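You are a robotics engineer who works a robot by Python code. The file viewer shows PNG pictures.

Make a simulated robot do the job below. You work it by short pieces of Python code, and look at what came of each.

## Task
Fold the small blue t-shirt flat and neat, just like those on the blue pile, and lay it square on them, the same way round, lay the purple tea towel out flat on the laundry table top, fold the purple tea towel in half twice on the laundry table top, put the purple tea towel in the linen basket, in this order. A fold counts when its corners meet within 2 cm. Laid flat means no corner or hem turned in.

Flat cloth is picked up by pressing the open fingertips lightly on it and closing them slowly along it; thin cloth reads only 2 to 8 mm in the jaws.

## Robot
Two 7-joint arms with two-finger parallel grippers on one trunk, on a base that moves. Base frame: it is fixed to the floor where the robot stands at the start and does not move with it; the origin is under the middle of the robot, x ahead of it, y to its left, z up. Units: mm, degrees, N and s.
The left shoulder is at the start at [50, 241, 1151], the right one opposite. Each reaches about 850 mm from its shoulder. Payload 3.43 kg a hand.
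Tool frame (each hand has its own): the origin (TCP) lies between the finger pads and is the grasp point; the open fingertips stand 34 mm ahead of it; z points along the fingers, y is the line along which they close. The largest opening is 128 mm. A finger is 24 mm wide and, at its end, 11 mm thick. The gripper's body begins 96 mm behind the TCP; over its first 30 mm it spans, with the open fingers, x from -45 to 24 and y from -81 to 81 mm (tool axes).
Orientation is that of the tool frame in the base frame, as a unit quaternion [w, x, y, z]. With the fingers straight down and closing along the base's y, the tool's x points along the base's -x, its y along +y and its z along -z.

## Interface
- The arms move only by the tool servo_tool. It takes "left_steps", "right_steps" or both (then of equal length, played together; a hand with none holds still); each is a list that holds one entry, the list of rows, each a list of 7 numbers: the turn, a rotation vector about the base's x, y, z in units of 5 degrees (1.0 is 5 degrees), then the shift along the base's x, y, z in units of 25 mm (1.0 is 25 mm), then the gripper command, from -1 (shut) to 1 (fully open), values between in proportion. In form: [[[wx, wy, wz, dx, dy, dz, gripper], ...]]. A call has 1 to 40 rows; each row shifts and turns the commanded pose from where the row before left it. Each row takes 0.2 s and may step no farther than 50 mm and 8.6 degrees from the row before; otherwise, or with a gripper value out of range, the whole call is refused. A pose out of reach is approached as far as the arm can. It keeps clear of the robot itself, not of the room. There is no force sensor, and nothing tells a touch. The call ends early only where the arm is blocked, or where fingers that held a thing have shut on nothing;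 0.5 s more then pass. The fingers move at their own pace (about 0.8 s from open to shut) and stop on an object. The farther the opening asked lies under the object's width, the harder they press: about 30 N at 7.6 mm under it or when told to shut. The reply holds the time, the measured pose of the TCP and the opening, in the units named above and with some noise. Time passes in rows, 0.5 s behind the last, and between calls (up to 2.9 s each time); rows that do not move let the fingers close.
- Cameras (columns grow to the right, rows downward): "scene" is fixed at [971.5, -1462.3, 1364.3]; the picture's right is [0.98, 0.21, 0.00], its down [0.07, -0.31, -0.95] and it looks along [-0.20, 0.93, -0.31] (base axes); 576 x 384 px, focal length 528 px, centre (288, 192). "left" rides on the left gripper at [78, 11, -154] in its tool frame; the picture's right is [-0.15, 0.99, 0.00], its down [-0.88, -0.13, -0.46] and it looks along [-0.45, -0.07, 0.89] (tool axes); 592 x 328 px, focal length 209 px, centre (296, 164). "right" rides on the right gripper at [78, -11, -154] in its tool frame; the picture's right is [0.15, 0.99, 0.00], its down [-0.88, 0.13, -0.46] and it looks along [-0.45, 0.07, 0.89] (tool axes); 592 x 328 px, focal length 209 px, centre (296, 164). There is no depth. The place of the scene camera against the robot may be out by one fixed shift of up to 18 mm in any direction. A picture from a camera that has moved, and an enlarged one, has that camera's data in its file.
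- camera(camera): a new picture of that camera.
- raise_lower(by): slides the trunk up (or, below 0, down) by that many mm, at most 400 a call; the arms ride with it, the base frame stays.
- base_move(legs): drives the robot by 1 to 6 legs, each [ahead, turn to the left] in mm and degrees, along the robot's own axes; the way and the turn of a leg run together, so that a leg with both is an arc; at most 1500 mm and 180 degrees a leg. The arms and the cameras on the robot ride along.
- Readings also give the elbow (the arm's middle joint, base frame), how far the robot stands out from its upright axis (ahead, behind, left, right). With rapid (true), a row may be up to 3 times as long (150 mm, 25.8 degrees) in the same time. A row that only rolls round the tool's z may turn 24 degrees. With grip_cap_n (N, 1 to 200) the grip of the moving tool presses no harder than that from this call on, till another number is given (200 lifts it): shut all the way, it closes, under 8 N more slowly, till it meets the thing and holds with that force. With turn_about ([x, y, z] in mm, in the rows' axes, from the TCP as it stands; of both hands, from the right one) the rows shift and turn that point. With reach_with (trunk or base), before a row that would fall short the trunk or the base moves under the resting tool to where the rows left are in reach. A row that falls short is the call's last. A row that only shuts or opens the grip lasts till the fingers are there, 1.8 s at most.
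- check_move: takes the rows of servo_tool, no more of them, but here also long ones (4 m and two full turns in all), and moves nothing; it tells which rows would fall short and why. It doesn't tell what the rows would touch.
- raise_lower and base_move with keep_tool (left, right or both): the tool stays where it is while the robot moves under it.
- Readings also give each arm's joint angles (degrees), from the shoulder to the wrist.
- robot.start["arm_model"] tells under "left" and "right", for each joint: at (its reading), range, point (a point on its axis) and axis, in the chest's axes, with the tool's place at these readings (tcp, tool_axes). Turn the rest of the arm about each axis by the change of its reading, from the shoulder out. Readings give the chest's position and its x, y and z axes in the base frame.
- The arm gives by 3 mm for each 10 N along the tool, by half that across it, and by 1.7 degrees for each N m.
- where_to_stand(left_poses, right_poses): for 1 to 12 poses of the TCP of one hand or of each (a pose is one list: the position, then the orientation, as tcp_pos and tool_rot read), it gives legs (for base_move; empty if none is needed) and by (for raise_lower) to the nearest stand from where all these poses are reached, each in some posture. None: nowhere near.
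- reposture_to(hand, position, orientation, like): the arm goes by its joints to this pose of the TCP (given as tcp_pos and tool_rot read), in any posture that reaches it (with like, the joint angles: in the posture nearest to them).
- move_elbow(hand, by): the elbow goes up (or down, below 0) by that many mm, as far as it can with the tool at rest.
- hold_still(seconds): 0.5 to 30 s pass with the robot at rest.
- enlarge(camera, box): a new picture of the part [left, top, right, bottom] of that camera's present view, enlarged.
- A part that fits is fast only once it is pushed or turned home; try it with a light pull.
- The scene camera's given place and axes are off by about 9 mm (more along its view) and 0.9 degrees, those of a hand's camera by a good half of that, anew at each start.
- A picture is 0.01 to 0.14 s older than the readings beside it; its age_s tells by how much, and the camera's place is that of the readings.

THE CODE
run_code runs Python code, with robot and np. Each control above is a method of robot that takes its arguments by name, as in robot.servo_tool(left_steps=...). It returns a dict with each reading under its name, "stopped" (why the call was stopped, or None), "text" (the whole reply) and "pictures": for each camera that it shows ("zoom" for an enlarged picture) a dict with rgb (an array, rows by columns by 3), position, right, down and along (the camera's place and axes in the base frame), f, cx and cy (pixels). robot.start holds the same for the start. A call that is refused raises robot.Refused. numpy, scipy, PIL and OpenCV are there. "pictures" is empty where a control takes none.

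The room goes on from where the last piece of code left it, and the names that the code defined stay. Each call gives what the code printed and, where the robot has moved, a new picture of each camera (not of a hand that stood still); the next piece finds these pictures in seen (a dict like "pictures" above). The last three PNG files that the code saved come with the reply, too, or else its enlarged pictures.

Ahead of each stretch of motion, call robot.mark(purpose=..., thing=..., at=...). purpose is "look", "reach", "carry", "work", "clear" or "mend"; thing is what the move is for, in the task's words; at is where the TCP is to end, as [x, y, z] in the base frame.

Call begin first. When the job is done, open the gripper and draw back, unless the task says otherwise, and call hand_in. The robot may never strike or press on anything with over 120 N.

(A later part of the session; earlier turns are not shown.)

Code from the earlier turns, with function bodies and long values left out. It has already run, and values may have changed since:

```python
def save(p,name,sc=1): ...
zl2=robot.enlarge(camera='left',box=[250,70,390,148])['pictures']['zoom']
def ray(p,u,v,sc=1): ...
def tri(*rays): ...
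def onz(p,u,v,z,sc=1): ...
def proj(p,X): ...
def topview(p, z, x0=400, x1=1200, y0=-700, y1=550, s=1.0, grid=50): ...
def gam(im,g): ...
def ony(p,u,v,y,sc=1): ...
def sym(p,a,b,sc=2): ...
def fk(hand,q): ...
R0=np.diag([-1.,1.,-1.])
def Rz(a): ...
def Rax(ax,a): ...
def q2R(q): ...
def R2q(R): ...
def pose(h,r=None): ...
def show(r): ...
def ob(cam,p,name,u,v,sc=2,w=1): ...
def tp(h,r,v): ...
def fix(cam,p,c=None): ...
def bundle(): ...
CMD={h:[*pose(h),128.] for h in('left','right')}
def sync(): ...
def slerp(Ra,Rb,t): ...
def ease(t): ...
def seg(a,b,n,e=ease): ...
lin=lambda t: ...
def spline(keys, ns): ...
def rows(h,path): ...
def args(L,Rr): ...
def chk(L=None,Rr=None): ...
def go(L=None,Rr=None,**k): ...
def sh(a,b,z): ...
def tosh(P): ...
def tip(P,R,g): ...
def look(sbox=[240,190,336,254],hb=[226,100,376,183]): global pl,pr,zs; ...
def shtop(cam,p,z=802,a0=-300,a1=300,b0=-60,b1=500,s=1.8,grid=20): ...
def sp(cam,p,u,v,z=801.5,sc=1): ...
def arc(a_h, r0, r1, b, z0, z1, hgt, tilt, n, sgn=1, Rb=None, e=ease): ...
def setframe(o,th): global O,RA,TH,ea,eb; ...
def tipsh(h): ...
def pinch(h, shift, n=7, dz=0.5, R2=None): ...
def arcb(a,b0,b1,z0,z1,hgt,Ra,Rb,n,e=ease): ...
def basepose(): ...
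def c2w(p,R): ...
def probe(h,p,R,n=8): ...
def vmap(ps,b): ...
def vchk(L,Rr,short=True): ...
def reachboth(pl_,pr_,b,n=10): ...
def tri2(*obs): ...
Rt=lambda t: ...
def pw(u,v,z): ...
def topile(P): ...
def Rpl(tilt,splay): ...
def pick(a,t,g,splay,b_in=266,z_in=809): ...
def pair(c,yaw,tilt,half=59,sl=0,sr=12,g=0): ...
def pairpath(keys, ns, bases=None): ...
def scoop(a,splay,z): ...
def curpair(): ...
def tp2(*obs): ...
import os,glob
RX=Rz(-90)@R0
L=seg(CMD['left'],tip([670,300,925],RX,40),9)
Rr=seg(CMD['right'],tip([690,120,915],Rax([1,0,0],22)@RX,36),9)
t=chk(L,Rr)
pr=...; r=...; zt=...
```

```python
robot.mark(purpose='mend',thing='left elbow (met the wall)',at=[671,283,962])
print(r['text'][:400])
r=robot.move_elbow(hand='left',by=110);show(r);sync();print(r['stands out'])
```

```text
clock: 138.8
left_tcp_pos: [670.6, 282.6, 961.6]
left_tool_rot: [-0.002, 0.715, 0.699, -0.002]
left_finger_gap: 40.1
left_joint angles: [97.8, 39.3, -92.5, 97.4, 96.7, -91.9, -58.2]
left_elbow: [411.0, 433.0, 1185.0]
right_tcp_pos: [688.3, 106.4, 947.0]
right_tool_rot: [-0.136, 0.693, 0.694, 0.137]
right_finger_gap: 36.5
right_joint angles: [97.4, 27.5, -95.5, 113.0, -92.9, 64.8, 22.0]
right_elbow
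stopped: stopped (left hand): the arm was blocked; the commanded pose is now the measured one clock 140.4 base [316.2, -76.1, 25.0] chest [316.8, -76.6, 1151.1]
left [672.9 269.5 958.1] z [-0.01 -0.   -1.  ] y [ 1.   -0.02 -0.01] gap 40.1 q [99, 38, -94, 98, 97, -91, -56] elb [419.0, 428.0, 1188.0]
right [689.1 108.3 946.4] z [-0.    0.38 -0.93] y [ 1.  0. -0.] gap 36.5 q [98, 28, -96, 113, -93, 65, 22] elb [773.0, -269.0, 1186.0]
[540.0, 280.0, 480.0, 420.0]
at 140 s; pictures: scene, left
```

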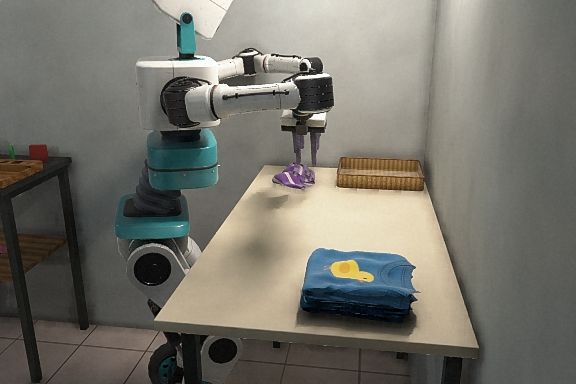

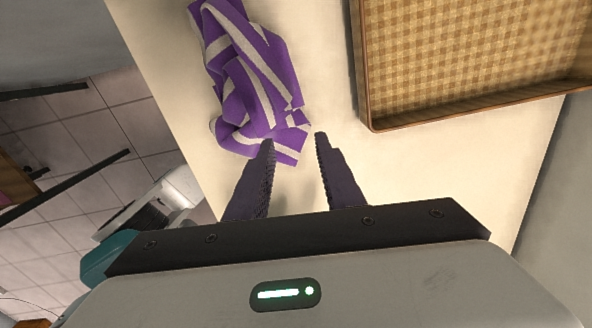

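```python
RD=Rax([1,0,0],20)@RX
L=seg(CMD['left'],tip([670,282,915],RD,40),5)
t=chk(L,None)
if 'every row' in t:
    r=go(L,None);print(r['stands out'])
    if r['stopped'] is None and r['left_elbow'][1]>385 and r['left_elbow'][1]<415:
        r=robot.move_elbow(hand='left',by=90);show(r);print(r['stands out'])
    pl=robot.enlarge(camera='left',box=[190,40,390,151])['pictures']['zoom'];save(pl,'z2.png',2)
```

```text
left_steps 5 max step 2.9 max turn 5.0
every row is in reach
stopped: None clock 141.8 base [316.2, -76.2, 25.0] chest [317.1, -76.7, 1151.2]
left [670.6 270.1 946.7] z [ 0.    0.34 -0.94] y [1. 0. 0.] gap 40.1 q [101, 28, -101, 103, 85, -98, -42] elb [457.0, 398.0, 1203.0]
right [689.4 108.2 946.3] z [-0.    0.38 -0.93] y [ 1.  0. -0.] gap 36.5 q [98, 28, -96, 113, -93, 65, 22] elb [773.0, -269.0, 1186.0]
 err left [ 0.6 -0.3 -0.2] [ 0.  -0.2  0.1]
[520.0, 280.0, 430.0, 420.0]
stopped: None clock 142.8 base [316.2, -76.2, 25.0] chest [317.0, -77.0, 1150.9]
left [670.5 269.7 946.9] z [ 0.    0.34 -0.94] y [1. 0. 0.] gap 40.1 q [121, 21, -125, 103, 101, -78, -43] elb [456.0, 358.0, 1294.0]
right [689.1 107.9 945.9] z [-0.    0.38 -0.93] y [ 1.  0. -0.] gap 36.5 q [97, 28, -96, 113, -93, 65, 22] elb [773.0, -269.0, 1186.0]
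[520.0, 280.0, 400.0, 420.0]
at 143 s; pictures: scene, left, z2.png
```

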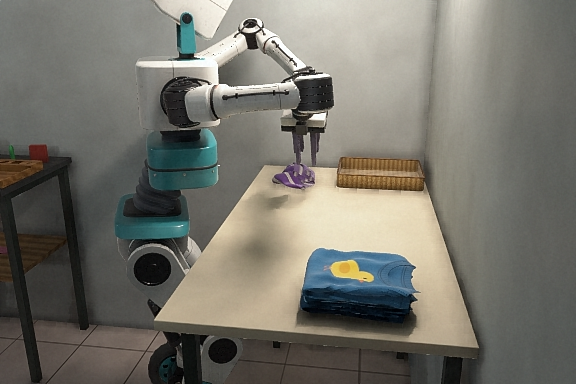

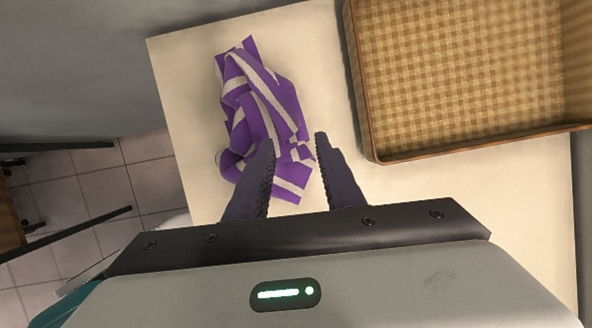

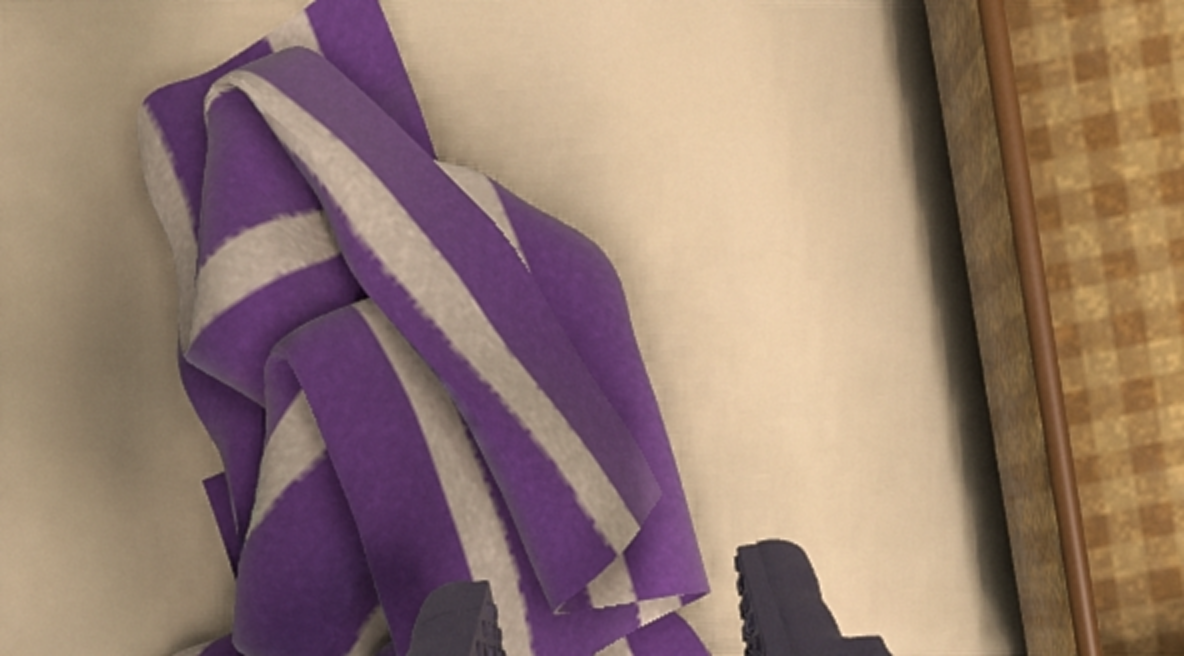

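```python
def t3(*obs): return tri(*[ray(fix(c,p),u,v,2) for c,p,u,v in obs])
print('D',t3(('scene',zt,922,460),('right',pr,668,27),('left',pl,662,496)))
print('loop left',t3(('scene',zt,737,378),('right',pr,550,65),('left',pl,555,608)))
print('stripe top',t3(('scene',zt,862,355),('left',pl,630,538)))
print('crest',t3(('scene',zt,800,338),('right',pr,595,25)))
print('+x fold',t3(('scene',zt,955,555),('right',pr,686,148),('left',pl,709,592)))
print('loop2',t3(('scene',zt,485,410),('right',pr,396,148)))
print('A fold',t3(('scene',zt,690,750),('right',pr,533,486)))
print('A top',t3(('scene',zt,705,680),('right',pr,558,442)))
print('A ear',ony(fix('scene',zt),775,722,212,2),onz(fix('scene',zt),775,722,800,2))
print('stripe1',onz(fix('right',pr),570,428,806,2),'stripe2',onz(fix('right',pr),670,303,803,2))
PR=robot.camera(camera='right')['pictures']['right']
save(topview(fix('right',pr),803,x0=560,x1=720,y0=160,y1=320,s=5,grid=20),'z1.png')
```

```text
D (array([679.4, 308.1, 816.8]), [0.4, 1.3, 1.0])
loop left (array([651.7, 283.6, 835.6]), [1.3, 1.8, 0.6])
stripe top (array([671.4, 297.8, 837. ]), [0.3, 0.3])
crest (array([661.1, 290.8, 841.2]), [0.9, 0.9])
+x fold (array([688.7, 283. , 808.4]), [0.7, 1.1, 0.5])
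loop2 (array([615.6, 256.7, 836.2]), [0.9, 0.9])
A fold (array([660.4, 186.9, 803.8]), [3.1, 3.1])
A top (array([663.5, 197.7, 811.9]), [0.3, 0.3])
A ear [672.5 212.  801.1] [671.9 215.2 800. ]
stripe1 [665.8 203.6 806. ] stripe2 [689.5 243.5 803. ]
at 143 s; pictures: z1.png
```

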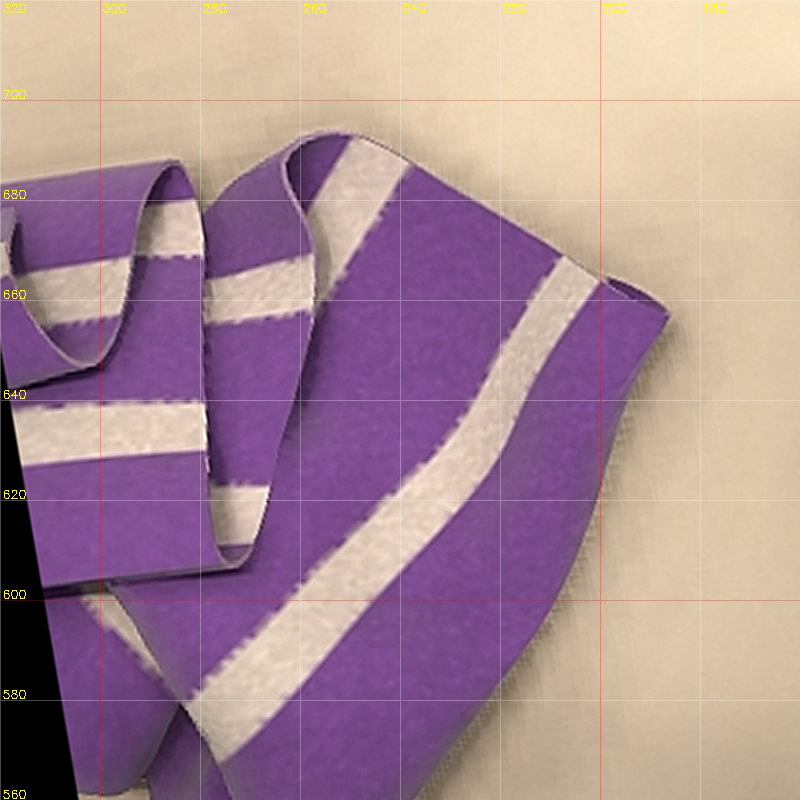

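```python
robot.mark(purpose='reach',thing='purple tea towel (top corner)',at=[678,311,855])
e_=Rz(35)[:,0];s_=Rz(35)[:,1]
RD=Rax(e_,15)@Rz(35-90)@R0
print(RD.round(2))
inn=np.array([661,308,0.])
cD=inn+18*e_
L=spline([CMD['left'],tip(cD+[0,-4,868],RD,36),tip(cD+[0,0,822],RD,36)],[5,4])
t=chk(L,None)
if 'every row' in t:
    r=go(L,None)
    zt=robot.enlarge(camera='scene',box=[282,160,324,188])['pictures']['zoom']
    pl=robot.enlarge(camera='left',box=[226,100,376,183])['pictures']['zoom'];pr=robot.enlarge(camera='right',box=[220,0,360,78])['pictures']['zoom']
    save(gam(zt['rgb'],.7),'z1.png',2);save(pl,'z2.png',1.5);save(pr,'z3.png',1.5)
```

```text
[[-0.55  0.82 -0.15]
 [ 0.79  0.57  0.21]
 [ 0.26 -0.   -0.97]]
left_steps 9 max step 13.8 max turn 7.1
every row is in reach
stopped: None clock 145.1 base [316.2, -76.2, 25.0] chest [317.1, -76.6, 1151.4]
left [681.4 311.1 854.6] z [-0.15  0.21 -0.97] y [ 0.82  0.57 -0.  ] gap 37.3 q [104, 24, -124, 87, 100, -77, -23] elb [473.0, 382.0, 1213.0]
right [689.3 108.2 946. ] z [-0.    0.38 -0.93] y [1. 0. 0.] gap 36.5 q [97, 28, -96, 113, -93, 65, 22] elb [773.0, -269.0, 1186.0]
 err left [ 0.6 -0.  -0.2] [-0.2 -0.1  0. ]
at 145 s; pictures: scene, left, z1.png, z2.png, z3.png
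```

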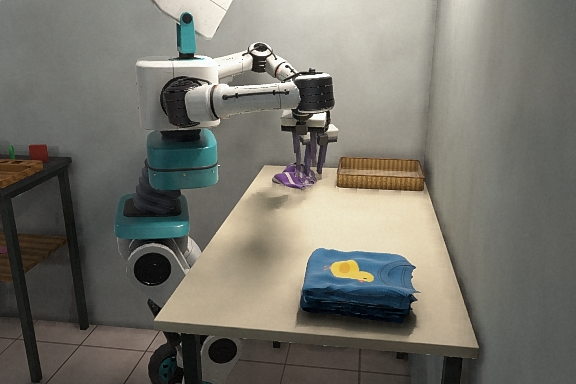

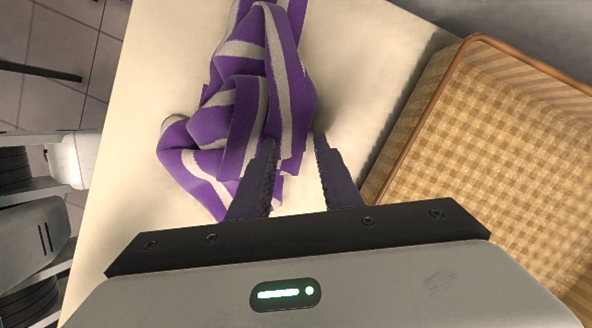

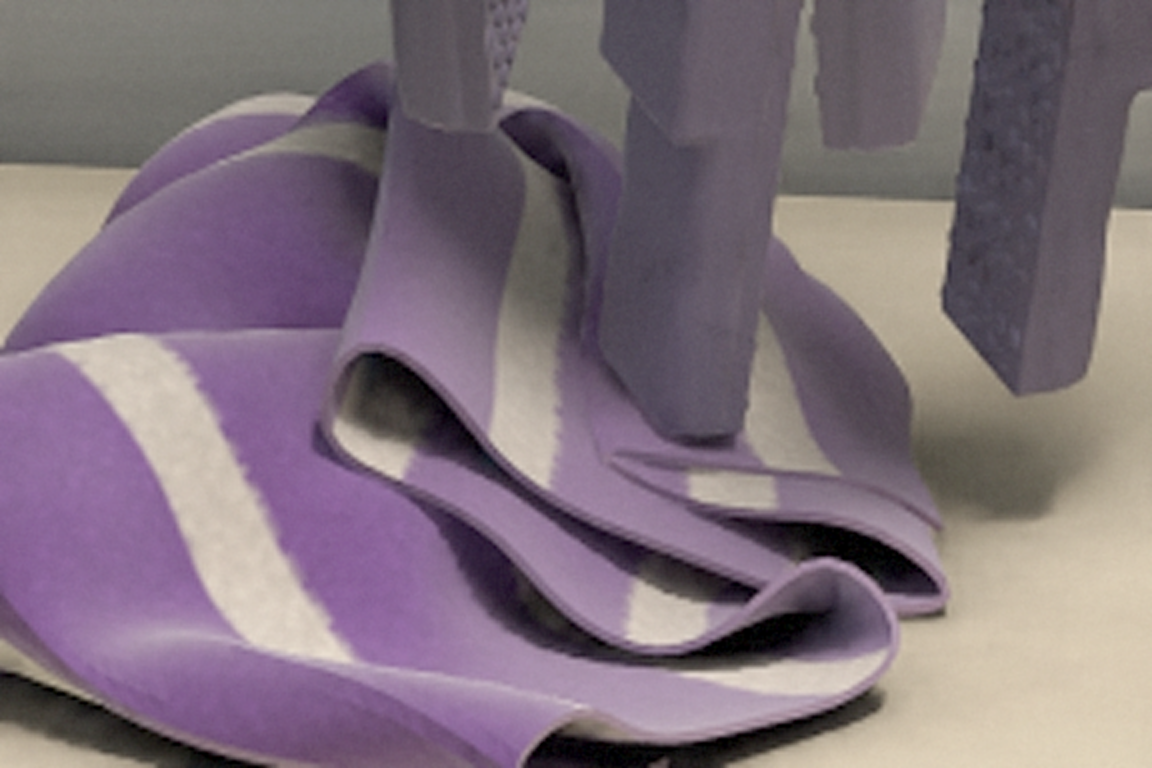

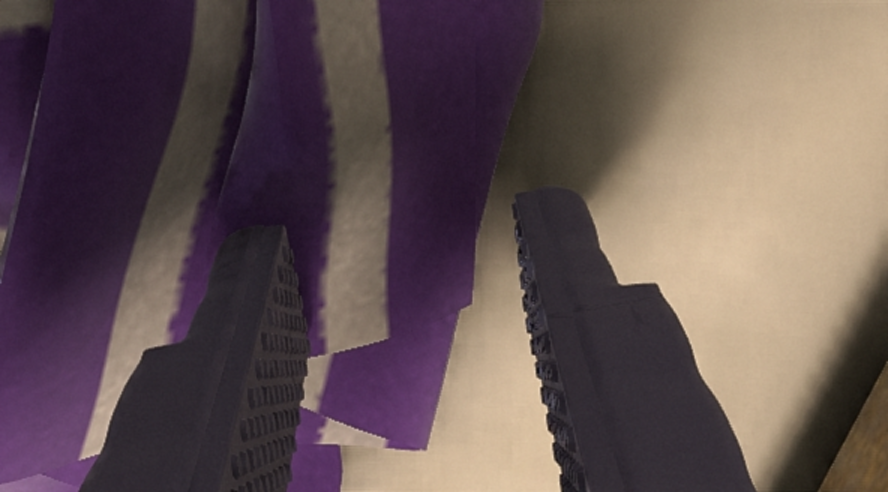

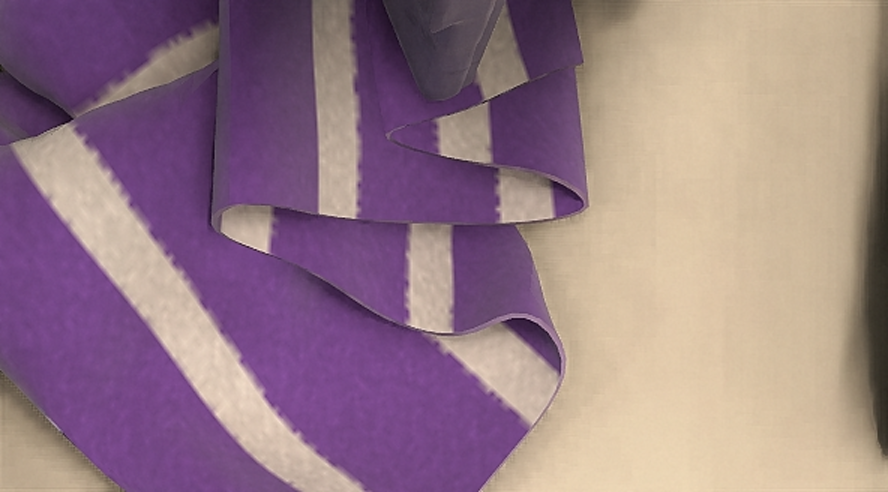

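```python
cD=np.array([661,304,0.])
L=spline([CMD['left'],tip([673,316,848],RD,36),tip(cD+[0,0,858],RD,36)],[2,2])
r=go(L,None)
zt=robot.enlarge(camera='scene',box=[282,160,324,188])['pictures']['zoom']
pl=robot.enlarge(camera='left',box=[226,100,376,183])['pictures']['zoom'];pr=robot.enlarge(camera='right',box=[220,0,360,78])['pictures']['zoom']
save(gam(zt['rgb'],.7),'z1.png',2);save(pl,'z2.png',2);save(pr,'z3.png',2)
```

```text
stopped: None clock 146.3 base [316.2, -76.2, 25.0] chest [317.0, -76.7, 1151.4]
left [665.8 296.7 890.7] z [-0.14  0.21 -0.97] y [0.82 0.57 0.  ] gap 37.3 q [109, 26, -122, 93, 102, -80, -19] elb [460.0, 387.0, 1233.0]
right [689.2 108.2 946. ] z [-0.    0.38 -0.93] y [1. 0. 0.] gap 36.5 q [97, 28, -96, 113, -93, 65, 22] elb [773.0, -269.0, 1186.0]
 err left [-0.2 -0.1 -0.1] [-0.1 -0.3 -0. ]
at 146 s; pictures: scene, left, z1.png, z2.png, z3.png
```

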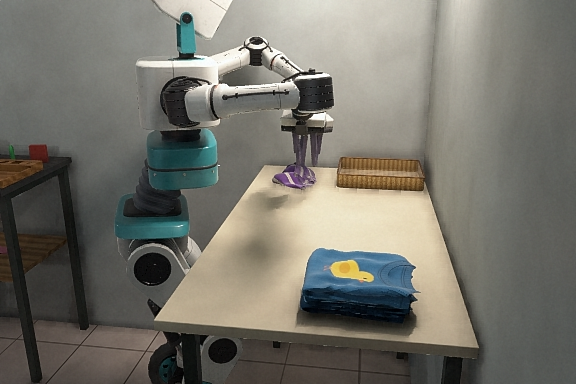

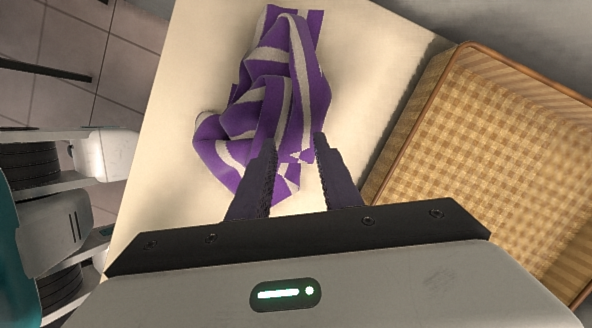

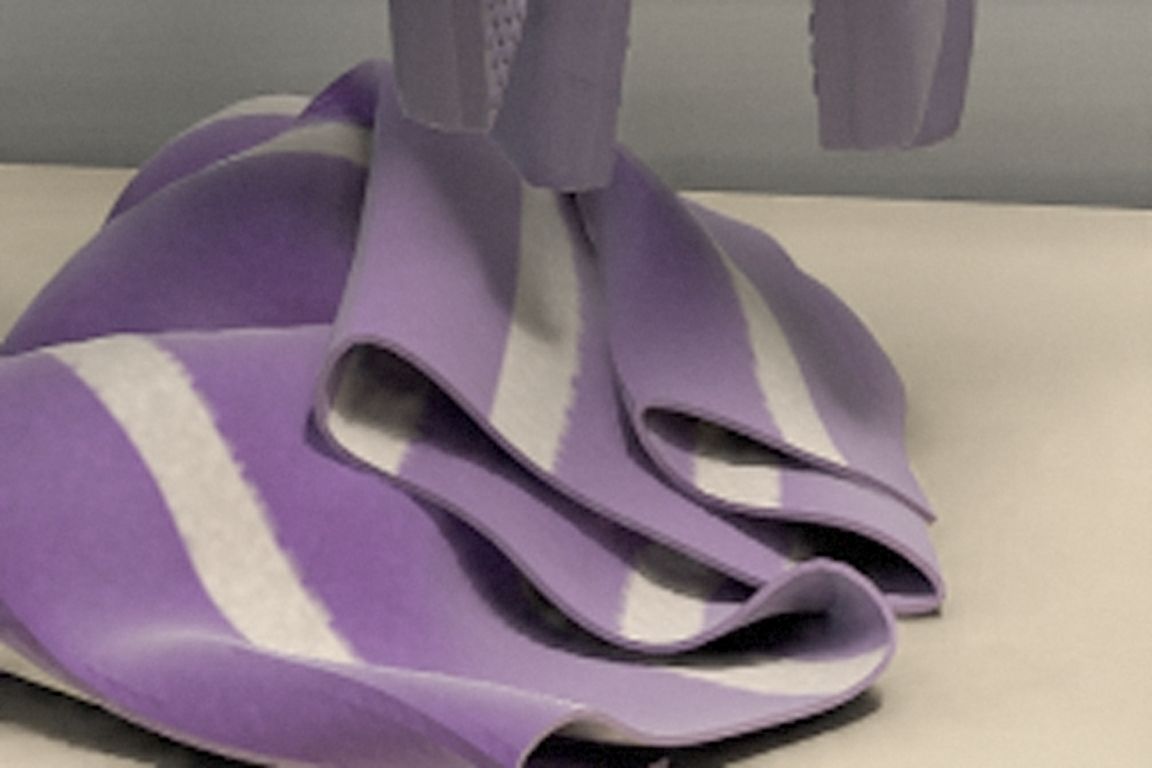

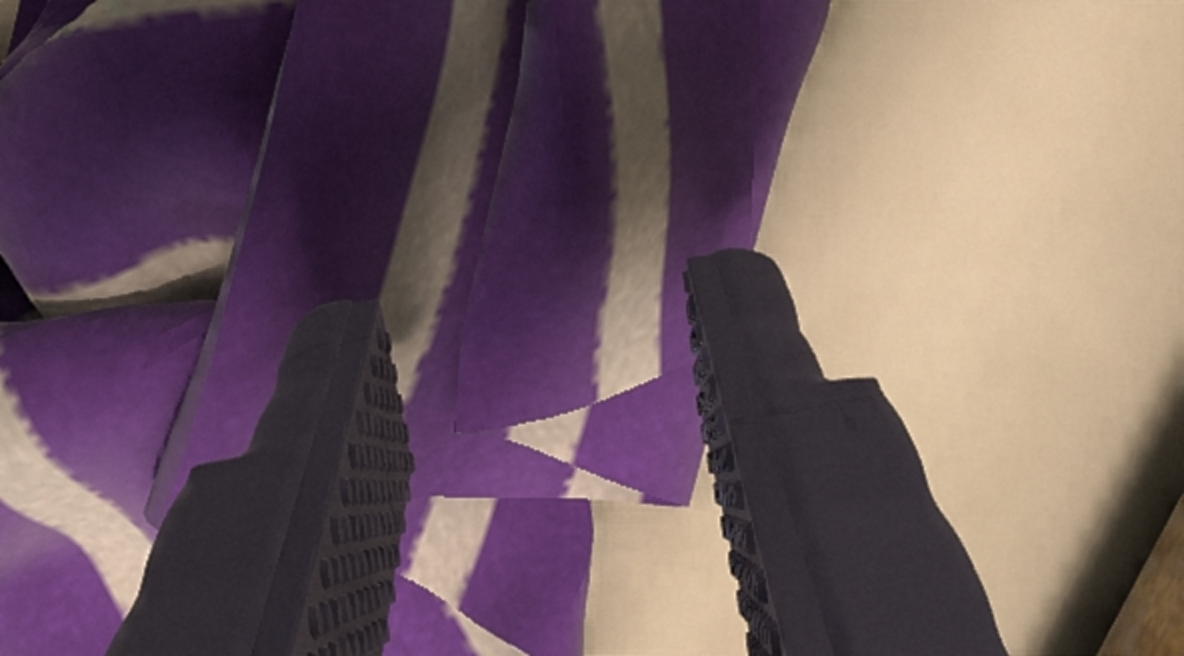

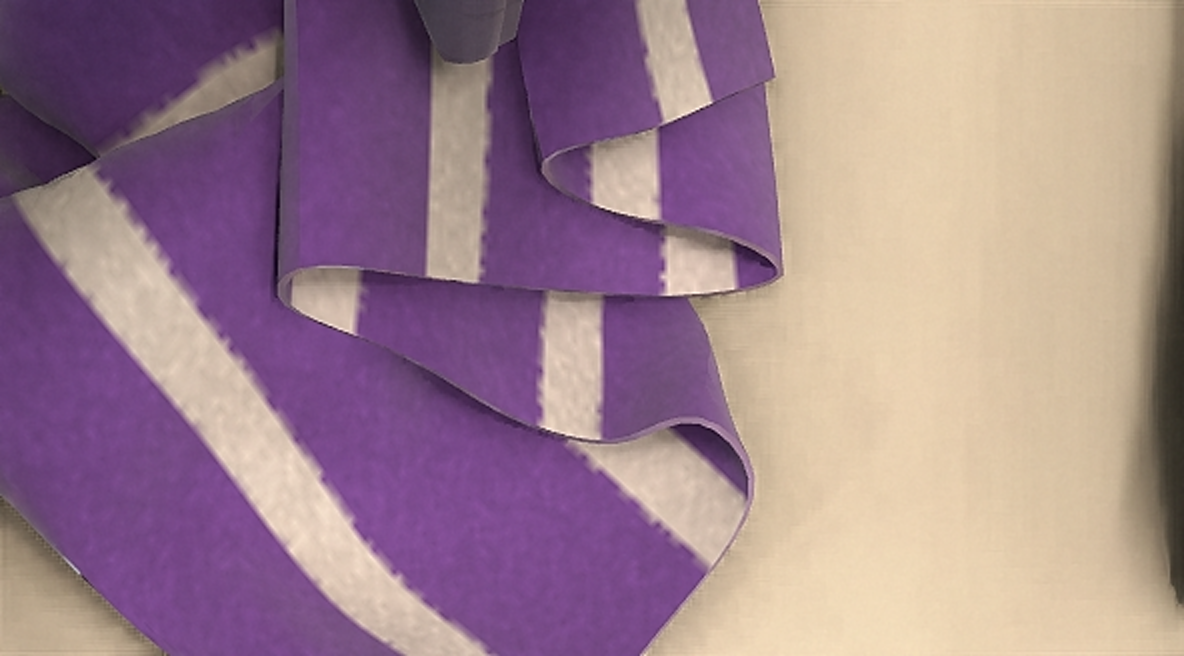

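```python
print('loop',t3(('scene',zt,640,418),('right',pr,543,165),('left',pl,456,431)))
print('stripe out',t3(('scene',zt,845,463),('right',pr,710,103),('left',pl,660,377)))
print('stripe in',t3(('scene',zt,783,443),('right',pr,662,125),('left',pl,594,402)))
print('D',t3(('scene',zt,935,518),('right',pr,775,76)))
print('stripe5 out',t3(('scene',zt,553,470),('right',pr,482,280)),'in',t3(('scene',zt,490,422),('right',pr,428,274)))
print('stripe7',t3(('scene',zt,695,487),('right',pr,590,205),('left',pl,508,437)))
```

```text
loop (array([654.9, 283.7, 823.2]), [0.9, 0.8, 0.1])
stripe out (array([678.8, 303.7, 812.6]), [0.4, 0.8, 0.6])
stripe in (array([671.7, 296.2, 817.1]), [0.5, 0.6, 0.2])
D (array([688.7, 314.9, 802.7]), [0.4, 0.4])
stripe5 out (array([647.4, 266.3, 821.1]), [0.5, 0.5]) in (array([640. , 262.4, 828.1]), [0.5, 0.5])
stripe7 (array([662.3, 284.6, 814. ]), [0.7, 1.0, 0.5])
at 146 s; pictures: none, as the robot has not moved
```

```python
e_=Rz(27)[:,0];s_=Rz(27)[:,1]
RD=Rax(e_,15)@Rz(27-90)@R0
inn=np.array([647.5,295,0.])
L=seg(CMD['left'],tip(inn+15.5*e_+[0,0,815],RD,31),4)
r=go(L,None)
L=pinch('left',-14*e_,n=6,dz=0)
r=go(L,None)
zt=robot.enlarge(camera='scene',box=[282,160,324,188])['pictures']['zoom']
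pl=robot.enlarge(camera='left',box=[226,100,376,183])['pictures']['zoom'];pr=robot.enlarge(camera='right',box=[220,0,360,78])['pictures']['zoom']
save(gam(zt['rgb'],.7),'z1.png',2);save(pl,'z2.png',1.5);save(pr,'z3.png',1.5)
```

```text
stopped: None clock 147.8 base [316.2, -76.2, 25.0] chest [317.0, -76.6, 1151.1]
left [665.7 294.2 847.9] z [-0.12  0.23 -0.97] y [ 0.89  0.46 -0.  ] gap 30.2 q [105, 24, -125, 94, 97, -75, -24] elb [469.0, 384.0, 1215.0]
right [689.2 108.2 946. ] z [-0.    0.38 -0.93] y [1. 0. 0.] gap 36.5 q [97, 28, -96, 113, -93, 65, 22] elb [773.0, -269.0, 1186.0]
 err left [0.4 0.  0.1] [-0.1  0.1  0.2]
stopped: None clock 149.8 base [316.2, -76.2, 25.0] chest [317.0, -76.6, 1151.1]
left [652.8 287.8 847.9] z [-0.12  0.23 -0.97] y [0.89 0.46 0.  ] gap 9.9 q [106, 25, -125, 97, 96, -75, -21] elb [465.0, 388.0, 1217.0]
right [689.2 108.3 946. ] z [-0.    0.38 -0.93] y [ 1.  0. -0.] gap 36.5 q [97, 28, -96, 113, -93, 65, 22] elb [773.0, -269.0, 1186.0]
 err left [-0.  -0.   0.1] [-0.  -0.   0.1]
at 150 s; pictures: scene, left, z1.png, z2.png, z3.png
```

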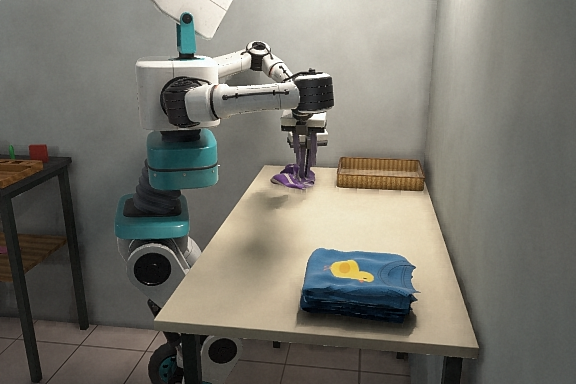

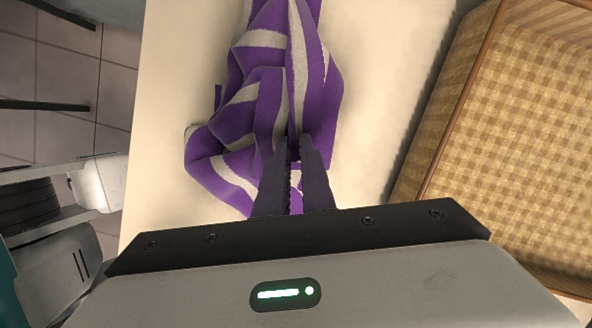

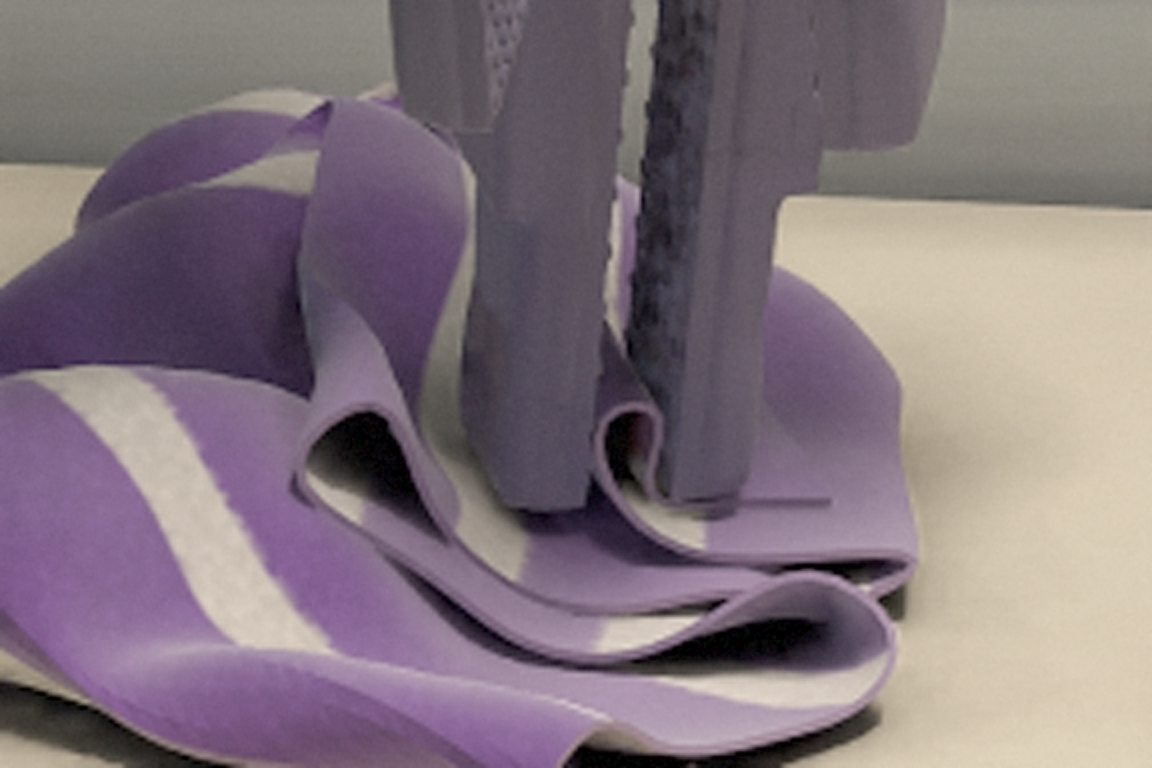

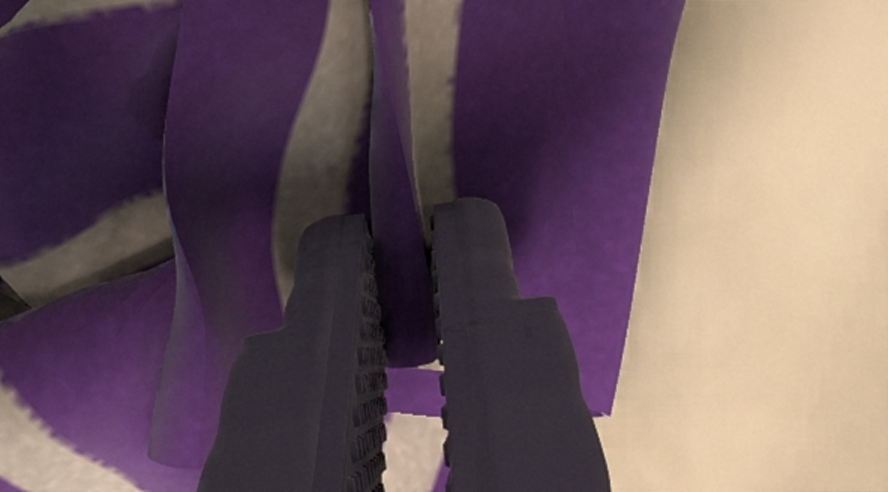

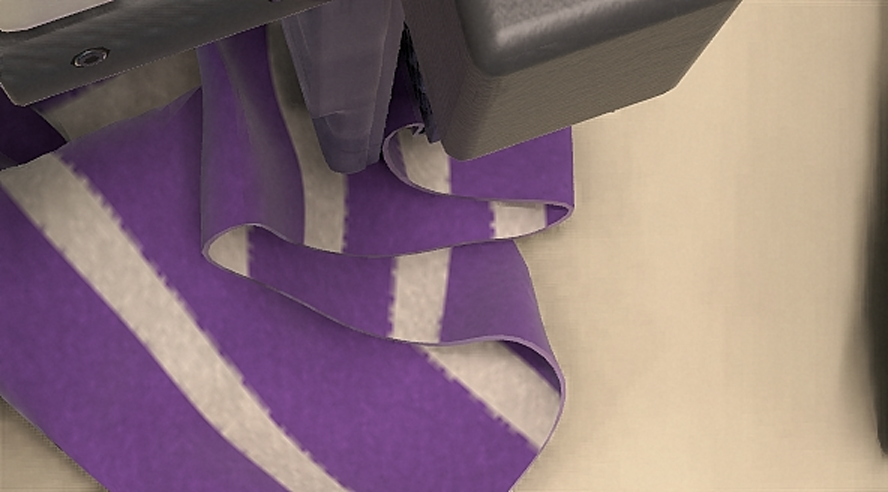

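```python
r=go([tuple(CMD['left'])]*2,None)
pl=robot.enlarge(camera='left',box=[256,115,336,160])['pictures']['zoom'];save(gam(pl['rgb'],.6),'z2.png',1.8)
```

```text
stopped: None clock 150.3 base [316.2, -76.2, 25.0] chest [317.0, -76.6, 1151.1]
left [652.9 287.7 848. ] z [-0.12  0.23 -0.97] y [ 0.89  0.46 -0.  ] gap 9.9 q [106, 25, -125, 97, 96, -75, -21] elb [465.0, 388.0, 1217.0]
right [689.2 108.2 946. ] z [-0.    0.38 -0.93] y [ 1.  0. -0.] gap 36.5 q [97, 28, -96, 113, -93, 65, 22] elb [773.0, -269.0, 1186.0]
 err left [ 0.1 -0.1  0.2] [-0.1  0.1  0.2]
at 150 s; pictures: scene, z2.png
```

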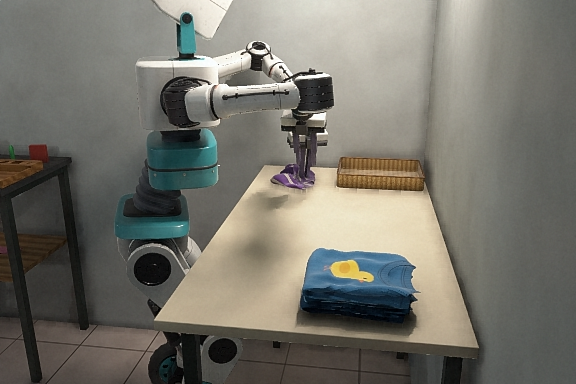

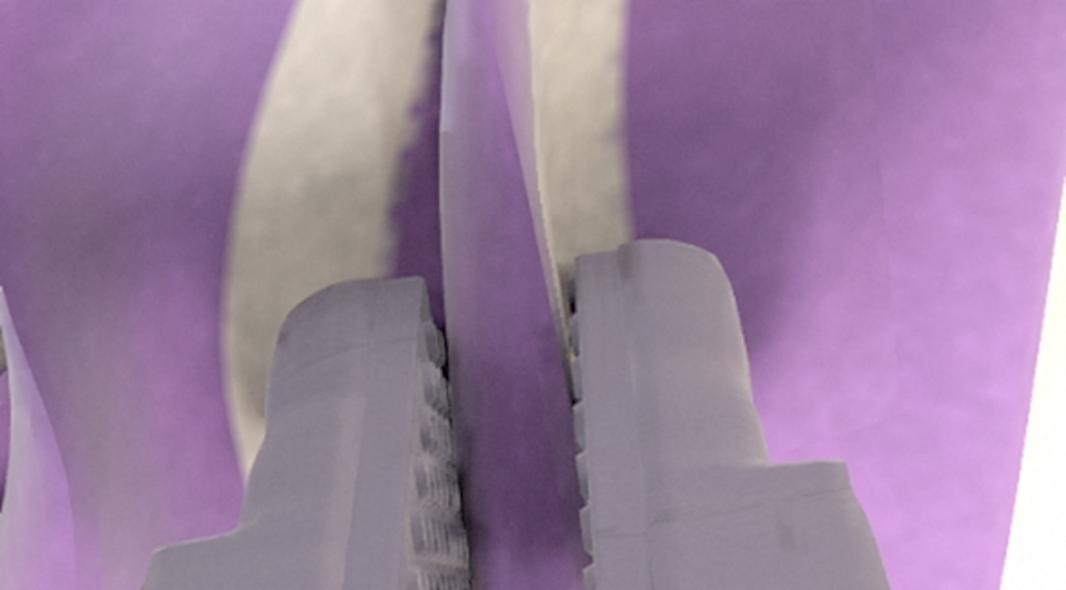

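```python
robot.mark(purpose='work',thing='purple tea towel (lift one end of the hem)',at=[690,280,1000])
L=seg(CMD['left'],tip([685,288,965],RD,0),7)
t=chk(L,None)
if 'every row' in t:
    r=go(L,None)
    zt=robot.enlarge(camera='scene',box=[255,125,363,197])['pictures']['zoom']
    pl=robot.enlarge(camera='left',box=[196,60,396,171])['pictures']['zoom'];pr=robot.enlarge(camera='right',box=[170,0,390,122])['pictures']['zoom']
    save(gam(zt['rgb'],.7),'z1.png',2);save(pl,'z2.png',1.5);save(pr,'z3.png',2)
```

```text
left_steps 7 max step 27.5 max turn 0.0
every row is in reach
stopped: None clock 152.1 base [316.2, -76.2, 25.0] chest [317.0, -76.6, 1151.8]
left [689.4 279.6 998.3] z [-0.12  0.23 -0.97] y [ 0.89  0.45 -0.  ] gap 9.9 q [118, 22, -116, 88, 109, -91, -30] elb [457.0, 366.0, 1281.0]
right [689.2 108.3 945.9] z [-0.    0.38 -0.93] y [ 1.  0. -0.] gap 36.5 q [97, 28, -96, 113, -93, 65, 22] elb [773.0, -269.0, 1186.0]
 err left [ 0.4 -0.6  0.5] [-0.1  0.  -0. ]
at 152 s; pictures: scene, left, z1.png, z2.png, z3.png
```

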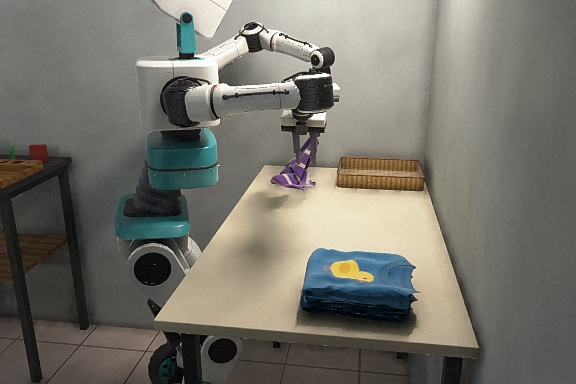

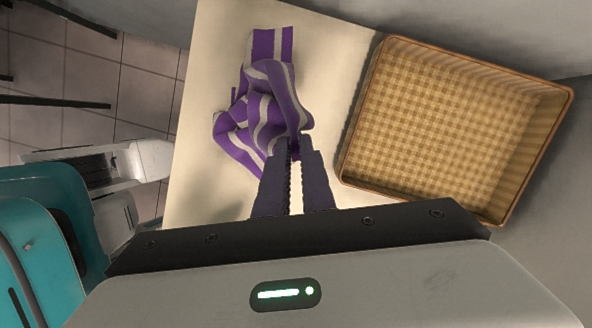

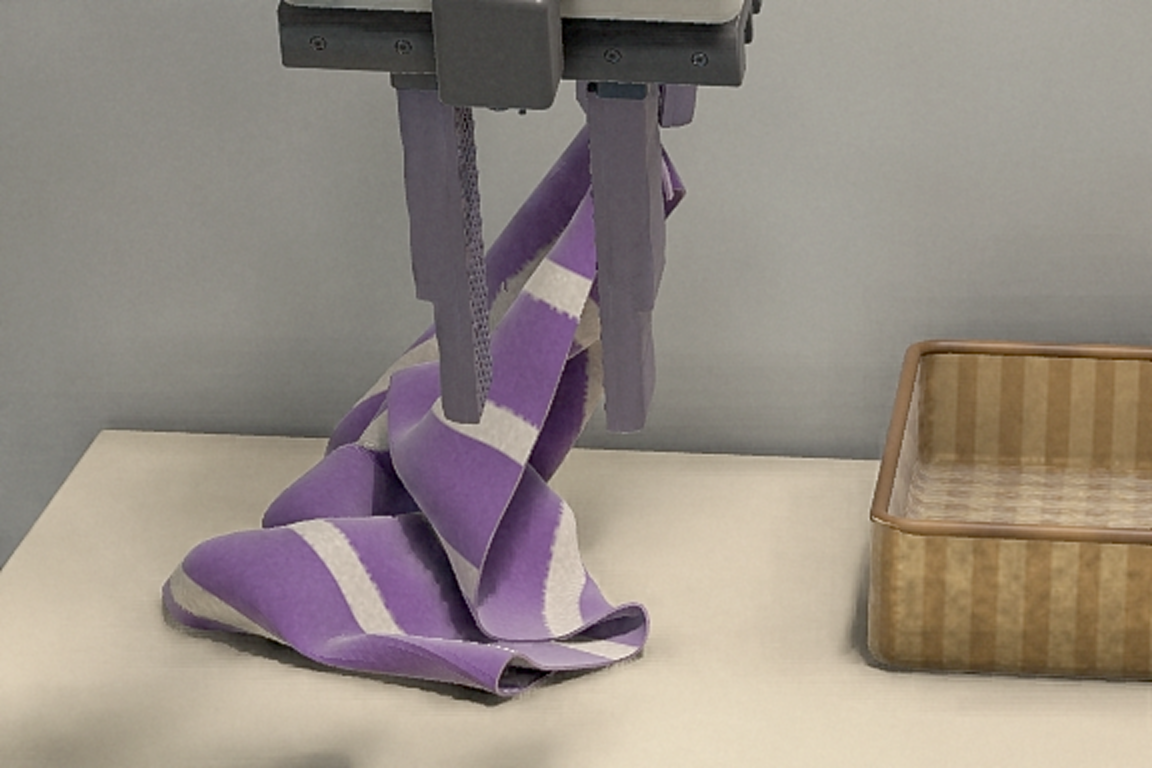

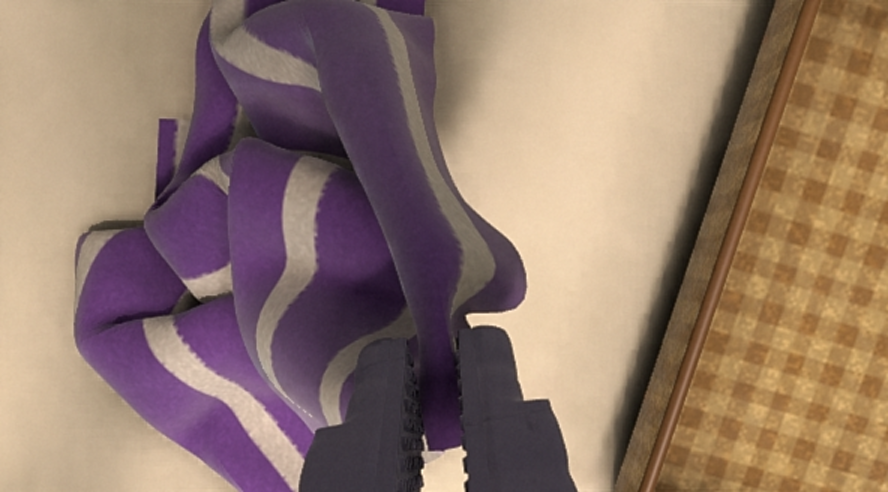

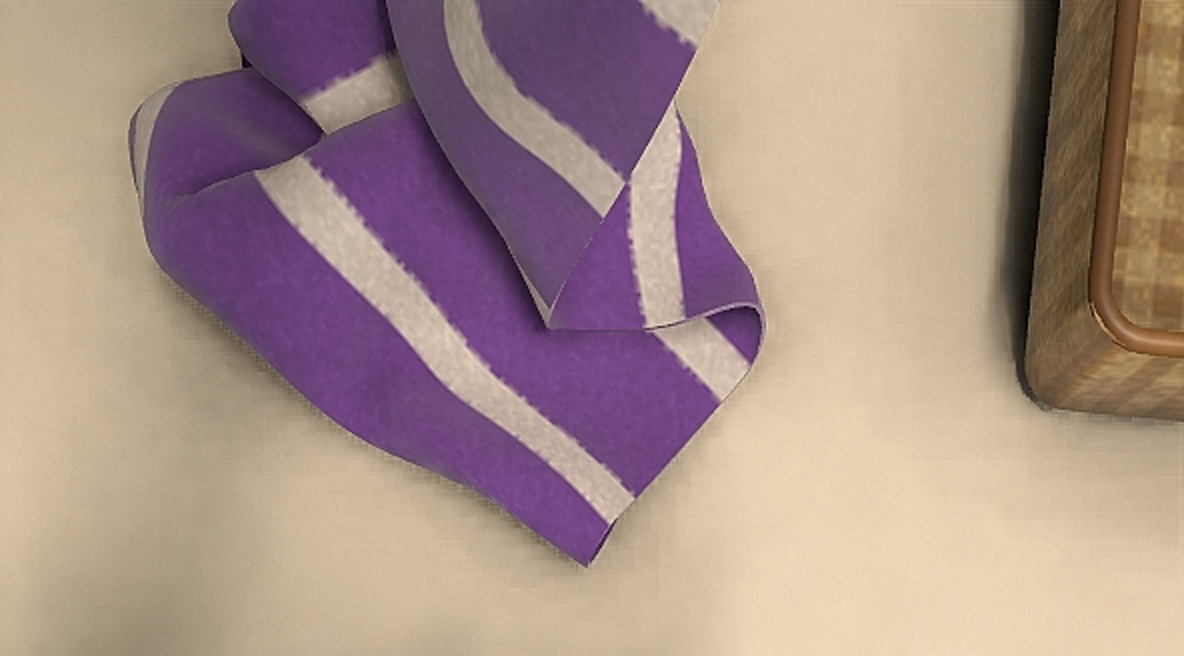

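```python
robot.mark(purpose='reach',thing='purple tea towel (other end of the hem)',at=[655,200,835])
print(onz(fix('right',pr),588,567,803,2),onz(fix('right',pr),470,488,803,2),onz(fix('right',pr),720,402,801,2))
eA=Rz(63)[:,0];sA=Rz(63)[:,1]
RAq=Rax(eA,10)@Rz(63-90)@R0
cA=np.array([644,191.5,0])+12.5*eA
Rr=spline([CMD['right'],tip(cA+[4,-12,850],RAq,33),tip(cA+[0,0,801.5],RAq,32)],[8,4])
L=seg(CMD['left'],tip([690,292,1005],RD,0),12)
t=chk(L,Rr)
if 'every row' in t:
    r=go(L,Rr)
    zt=robot.enlarge(camera='scene',box=[270,160,324,196])['pictures']['zoom']
    pr=robot.enlarge(camera='right',box=[226,100,376,183])['pictures']['zoom']
    save(gam(zt['rgb'],.7),'z1.png',2);save(pr,'z3.png',1.5)
```

```text
[661.  178.3 803. ] [627.6 194.  803. ] [689.9 226.5 801. ]
left_steps 12 max step 4.2 max turn 0.0
right_steps 12 max step 16.1 max turn 8.0
every row is in reach
stopped: None clock 155.4 base [316.2, -76.2, 25.0] chest [316.7, -76.9, 1151.9]
left [ 693.7  283.5 1037.9] z [-0.12  0.23 -0.97] y [ 0.89  0.45 -0.  ] gap 9.9 q [120, 22, -114, 84, 111, -95, -33] elb [453.0, 362.0, 1293.0]
right [655.1 199.8 837.5] z [-0.15  0.08 -0.99] y [0.46 0.89 0.  ] gap 33.3 q [85, -3, -99, 73, -84, 74, -54] elb [728.0, -113.0, 1122.0]
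 err left [-0.3 -0.7  0.1] [-0. -0. -0.]
 err right [ 0.2 -0.2  2.5] [ 0.1 -0.2 -0.2]
at 155 s; pictures: scene, right, left, z1.png, z3.png
```

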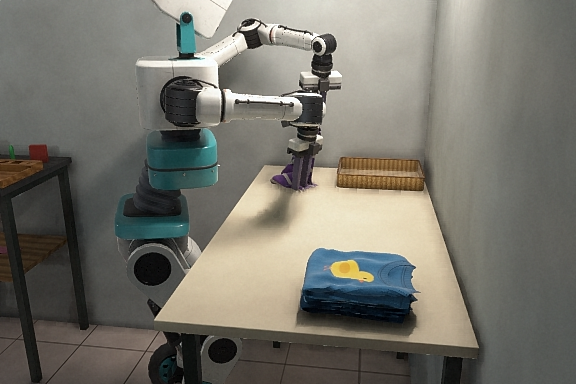

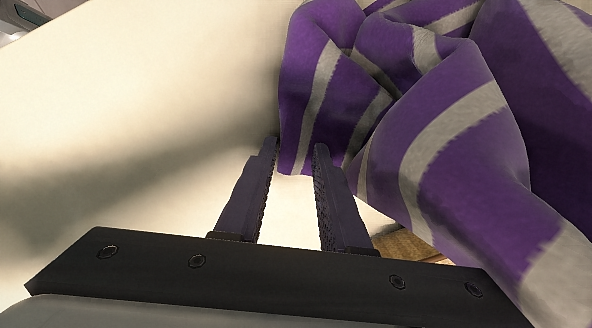

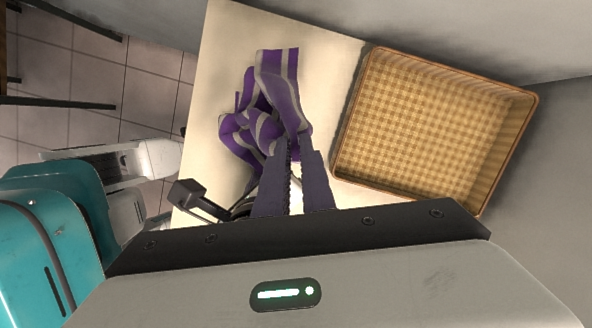

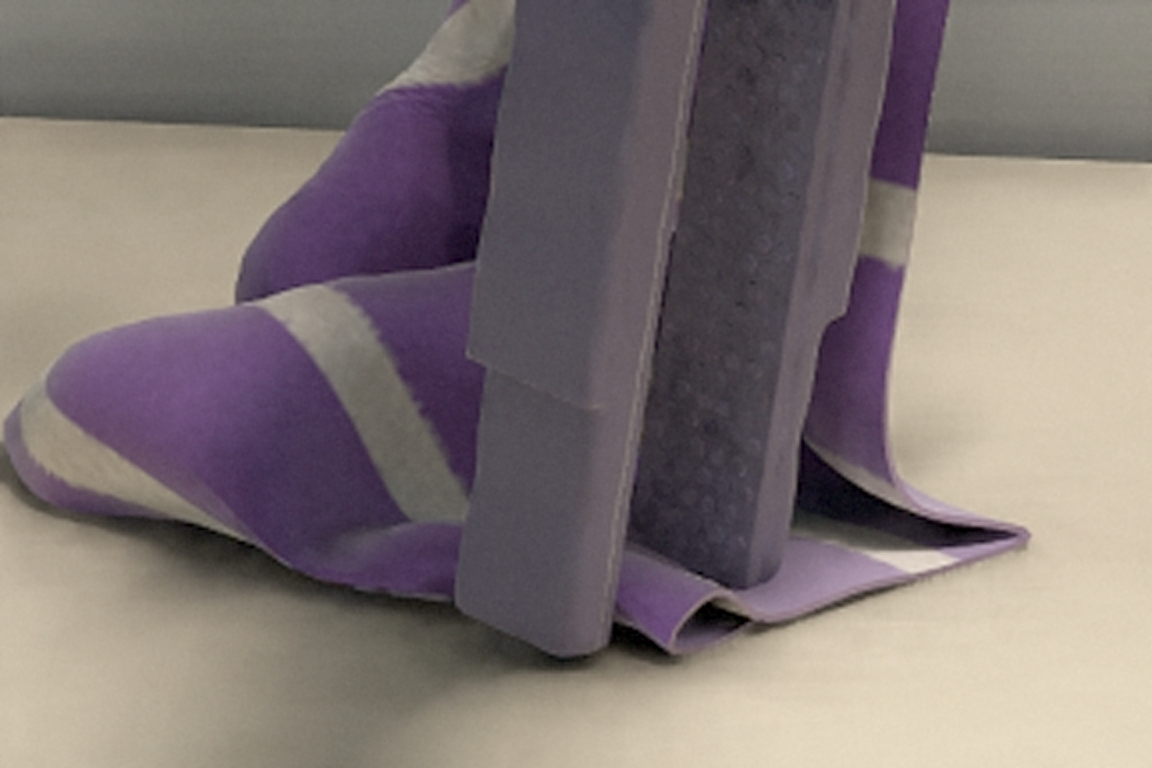

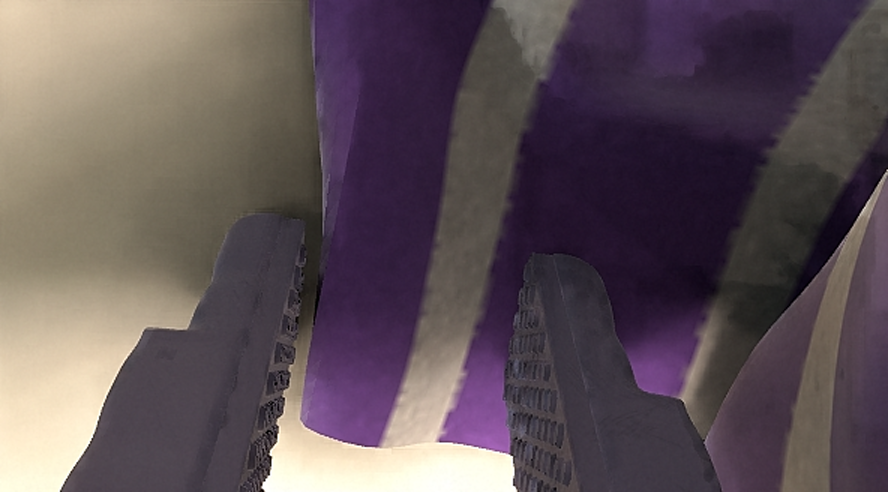

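```python
Rr=pinch('right',13*eA,n=7,dz=0.3)
r=go(None,Rr)
zt=robot.enlarge(camera='scene',box=[270,160,324,196])['pictures']['zoom']
pr=robot.enlarge(camera='right',box=[226,100,376,183])['pictures']['zoom']
save(gam(zt['rgb'],.7),'z1.png',2);save(gam(pr['rgb'],.7),'z3.png',1.5)
```

```text
stopped: None clock 157.5 base [316.2, -76.2, 25.0] chest [316.6, -76.8, 1151.8]
left [ 693.7  283.7 1037.9] z [-0.12  0.23 -0.97] y [ 0.89  0.45 -0.  ] gap 9.9 q [120, 22, -114, 84, 111, -95, -33] elb [453.0, 362.0, 1293.0]
right [660.4 211.5 837.5] z [-0.15  0.08 -0.99] y [0.45 0.89 0.  ] gap 2.5 q [85, -5, -99, 68, -84, 75, -56] elb [721.0, -102.0, 1120.0]
 err right [-0.4 -0.   2.2] [-0.  -0.3 -0.1]
at 158 s; pictures: scene, right, z1.png, z3.png
```

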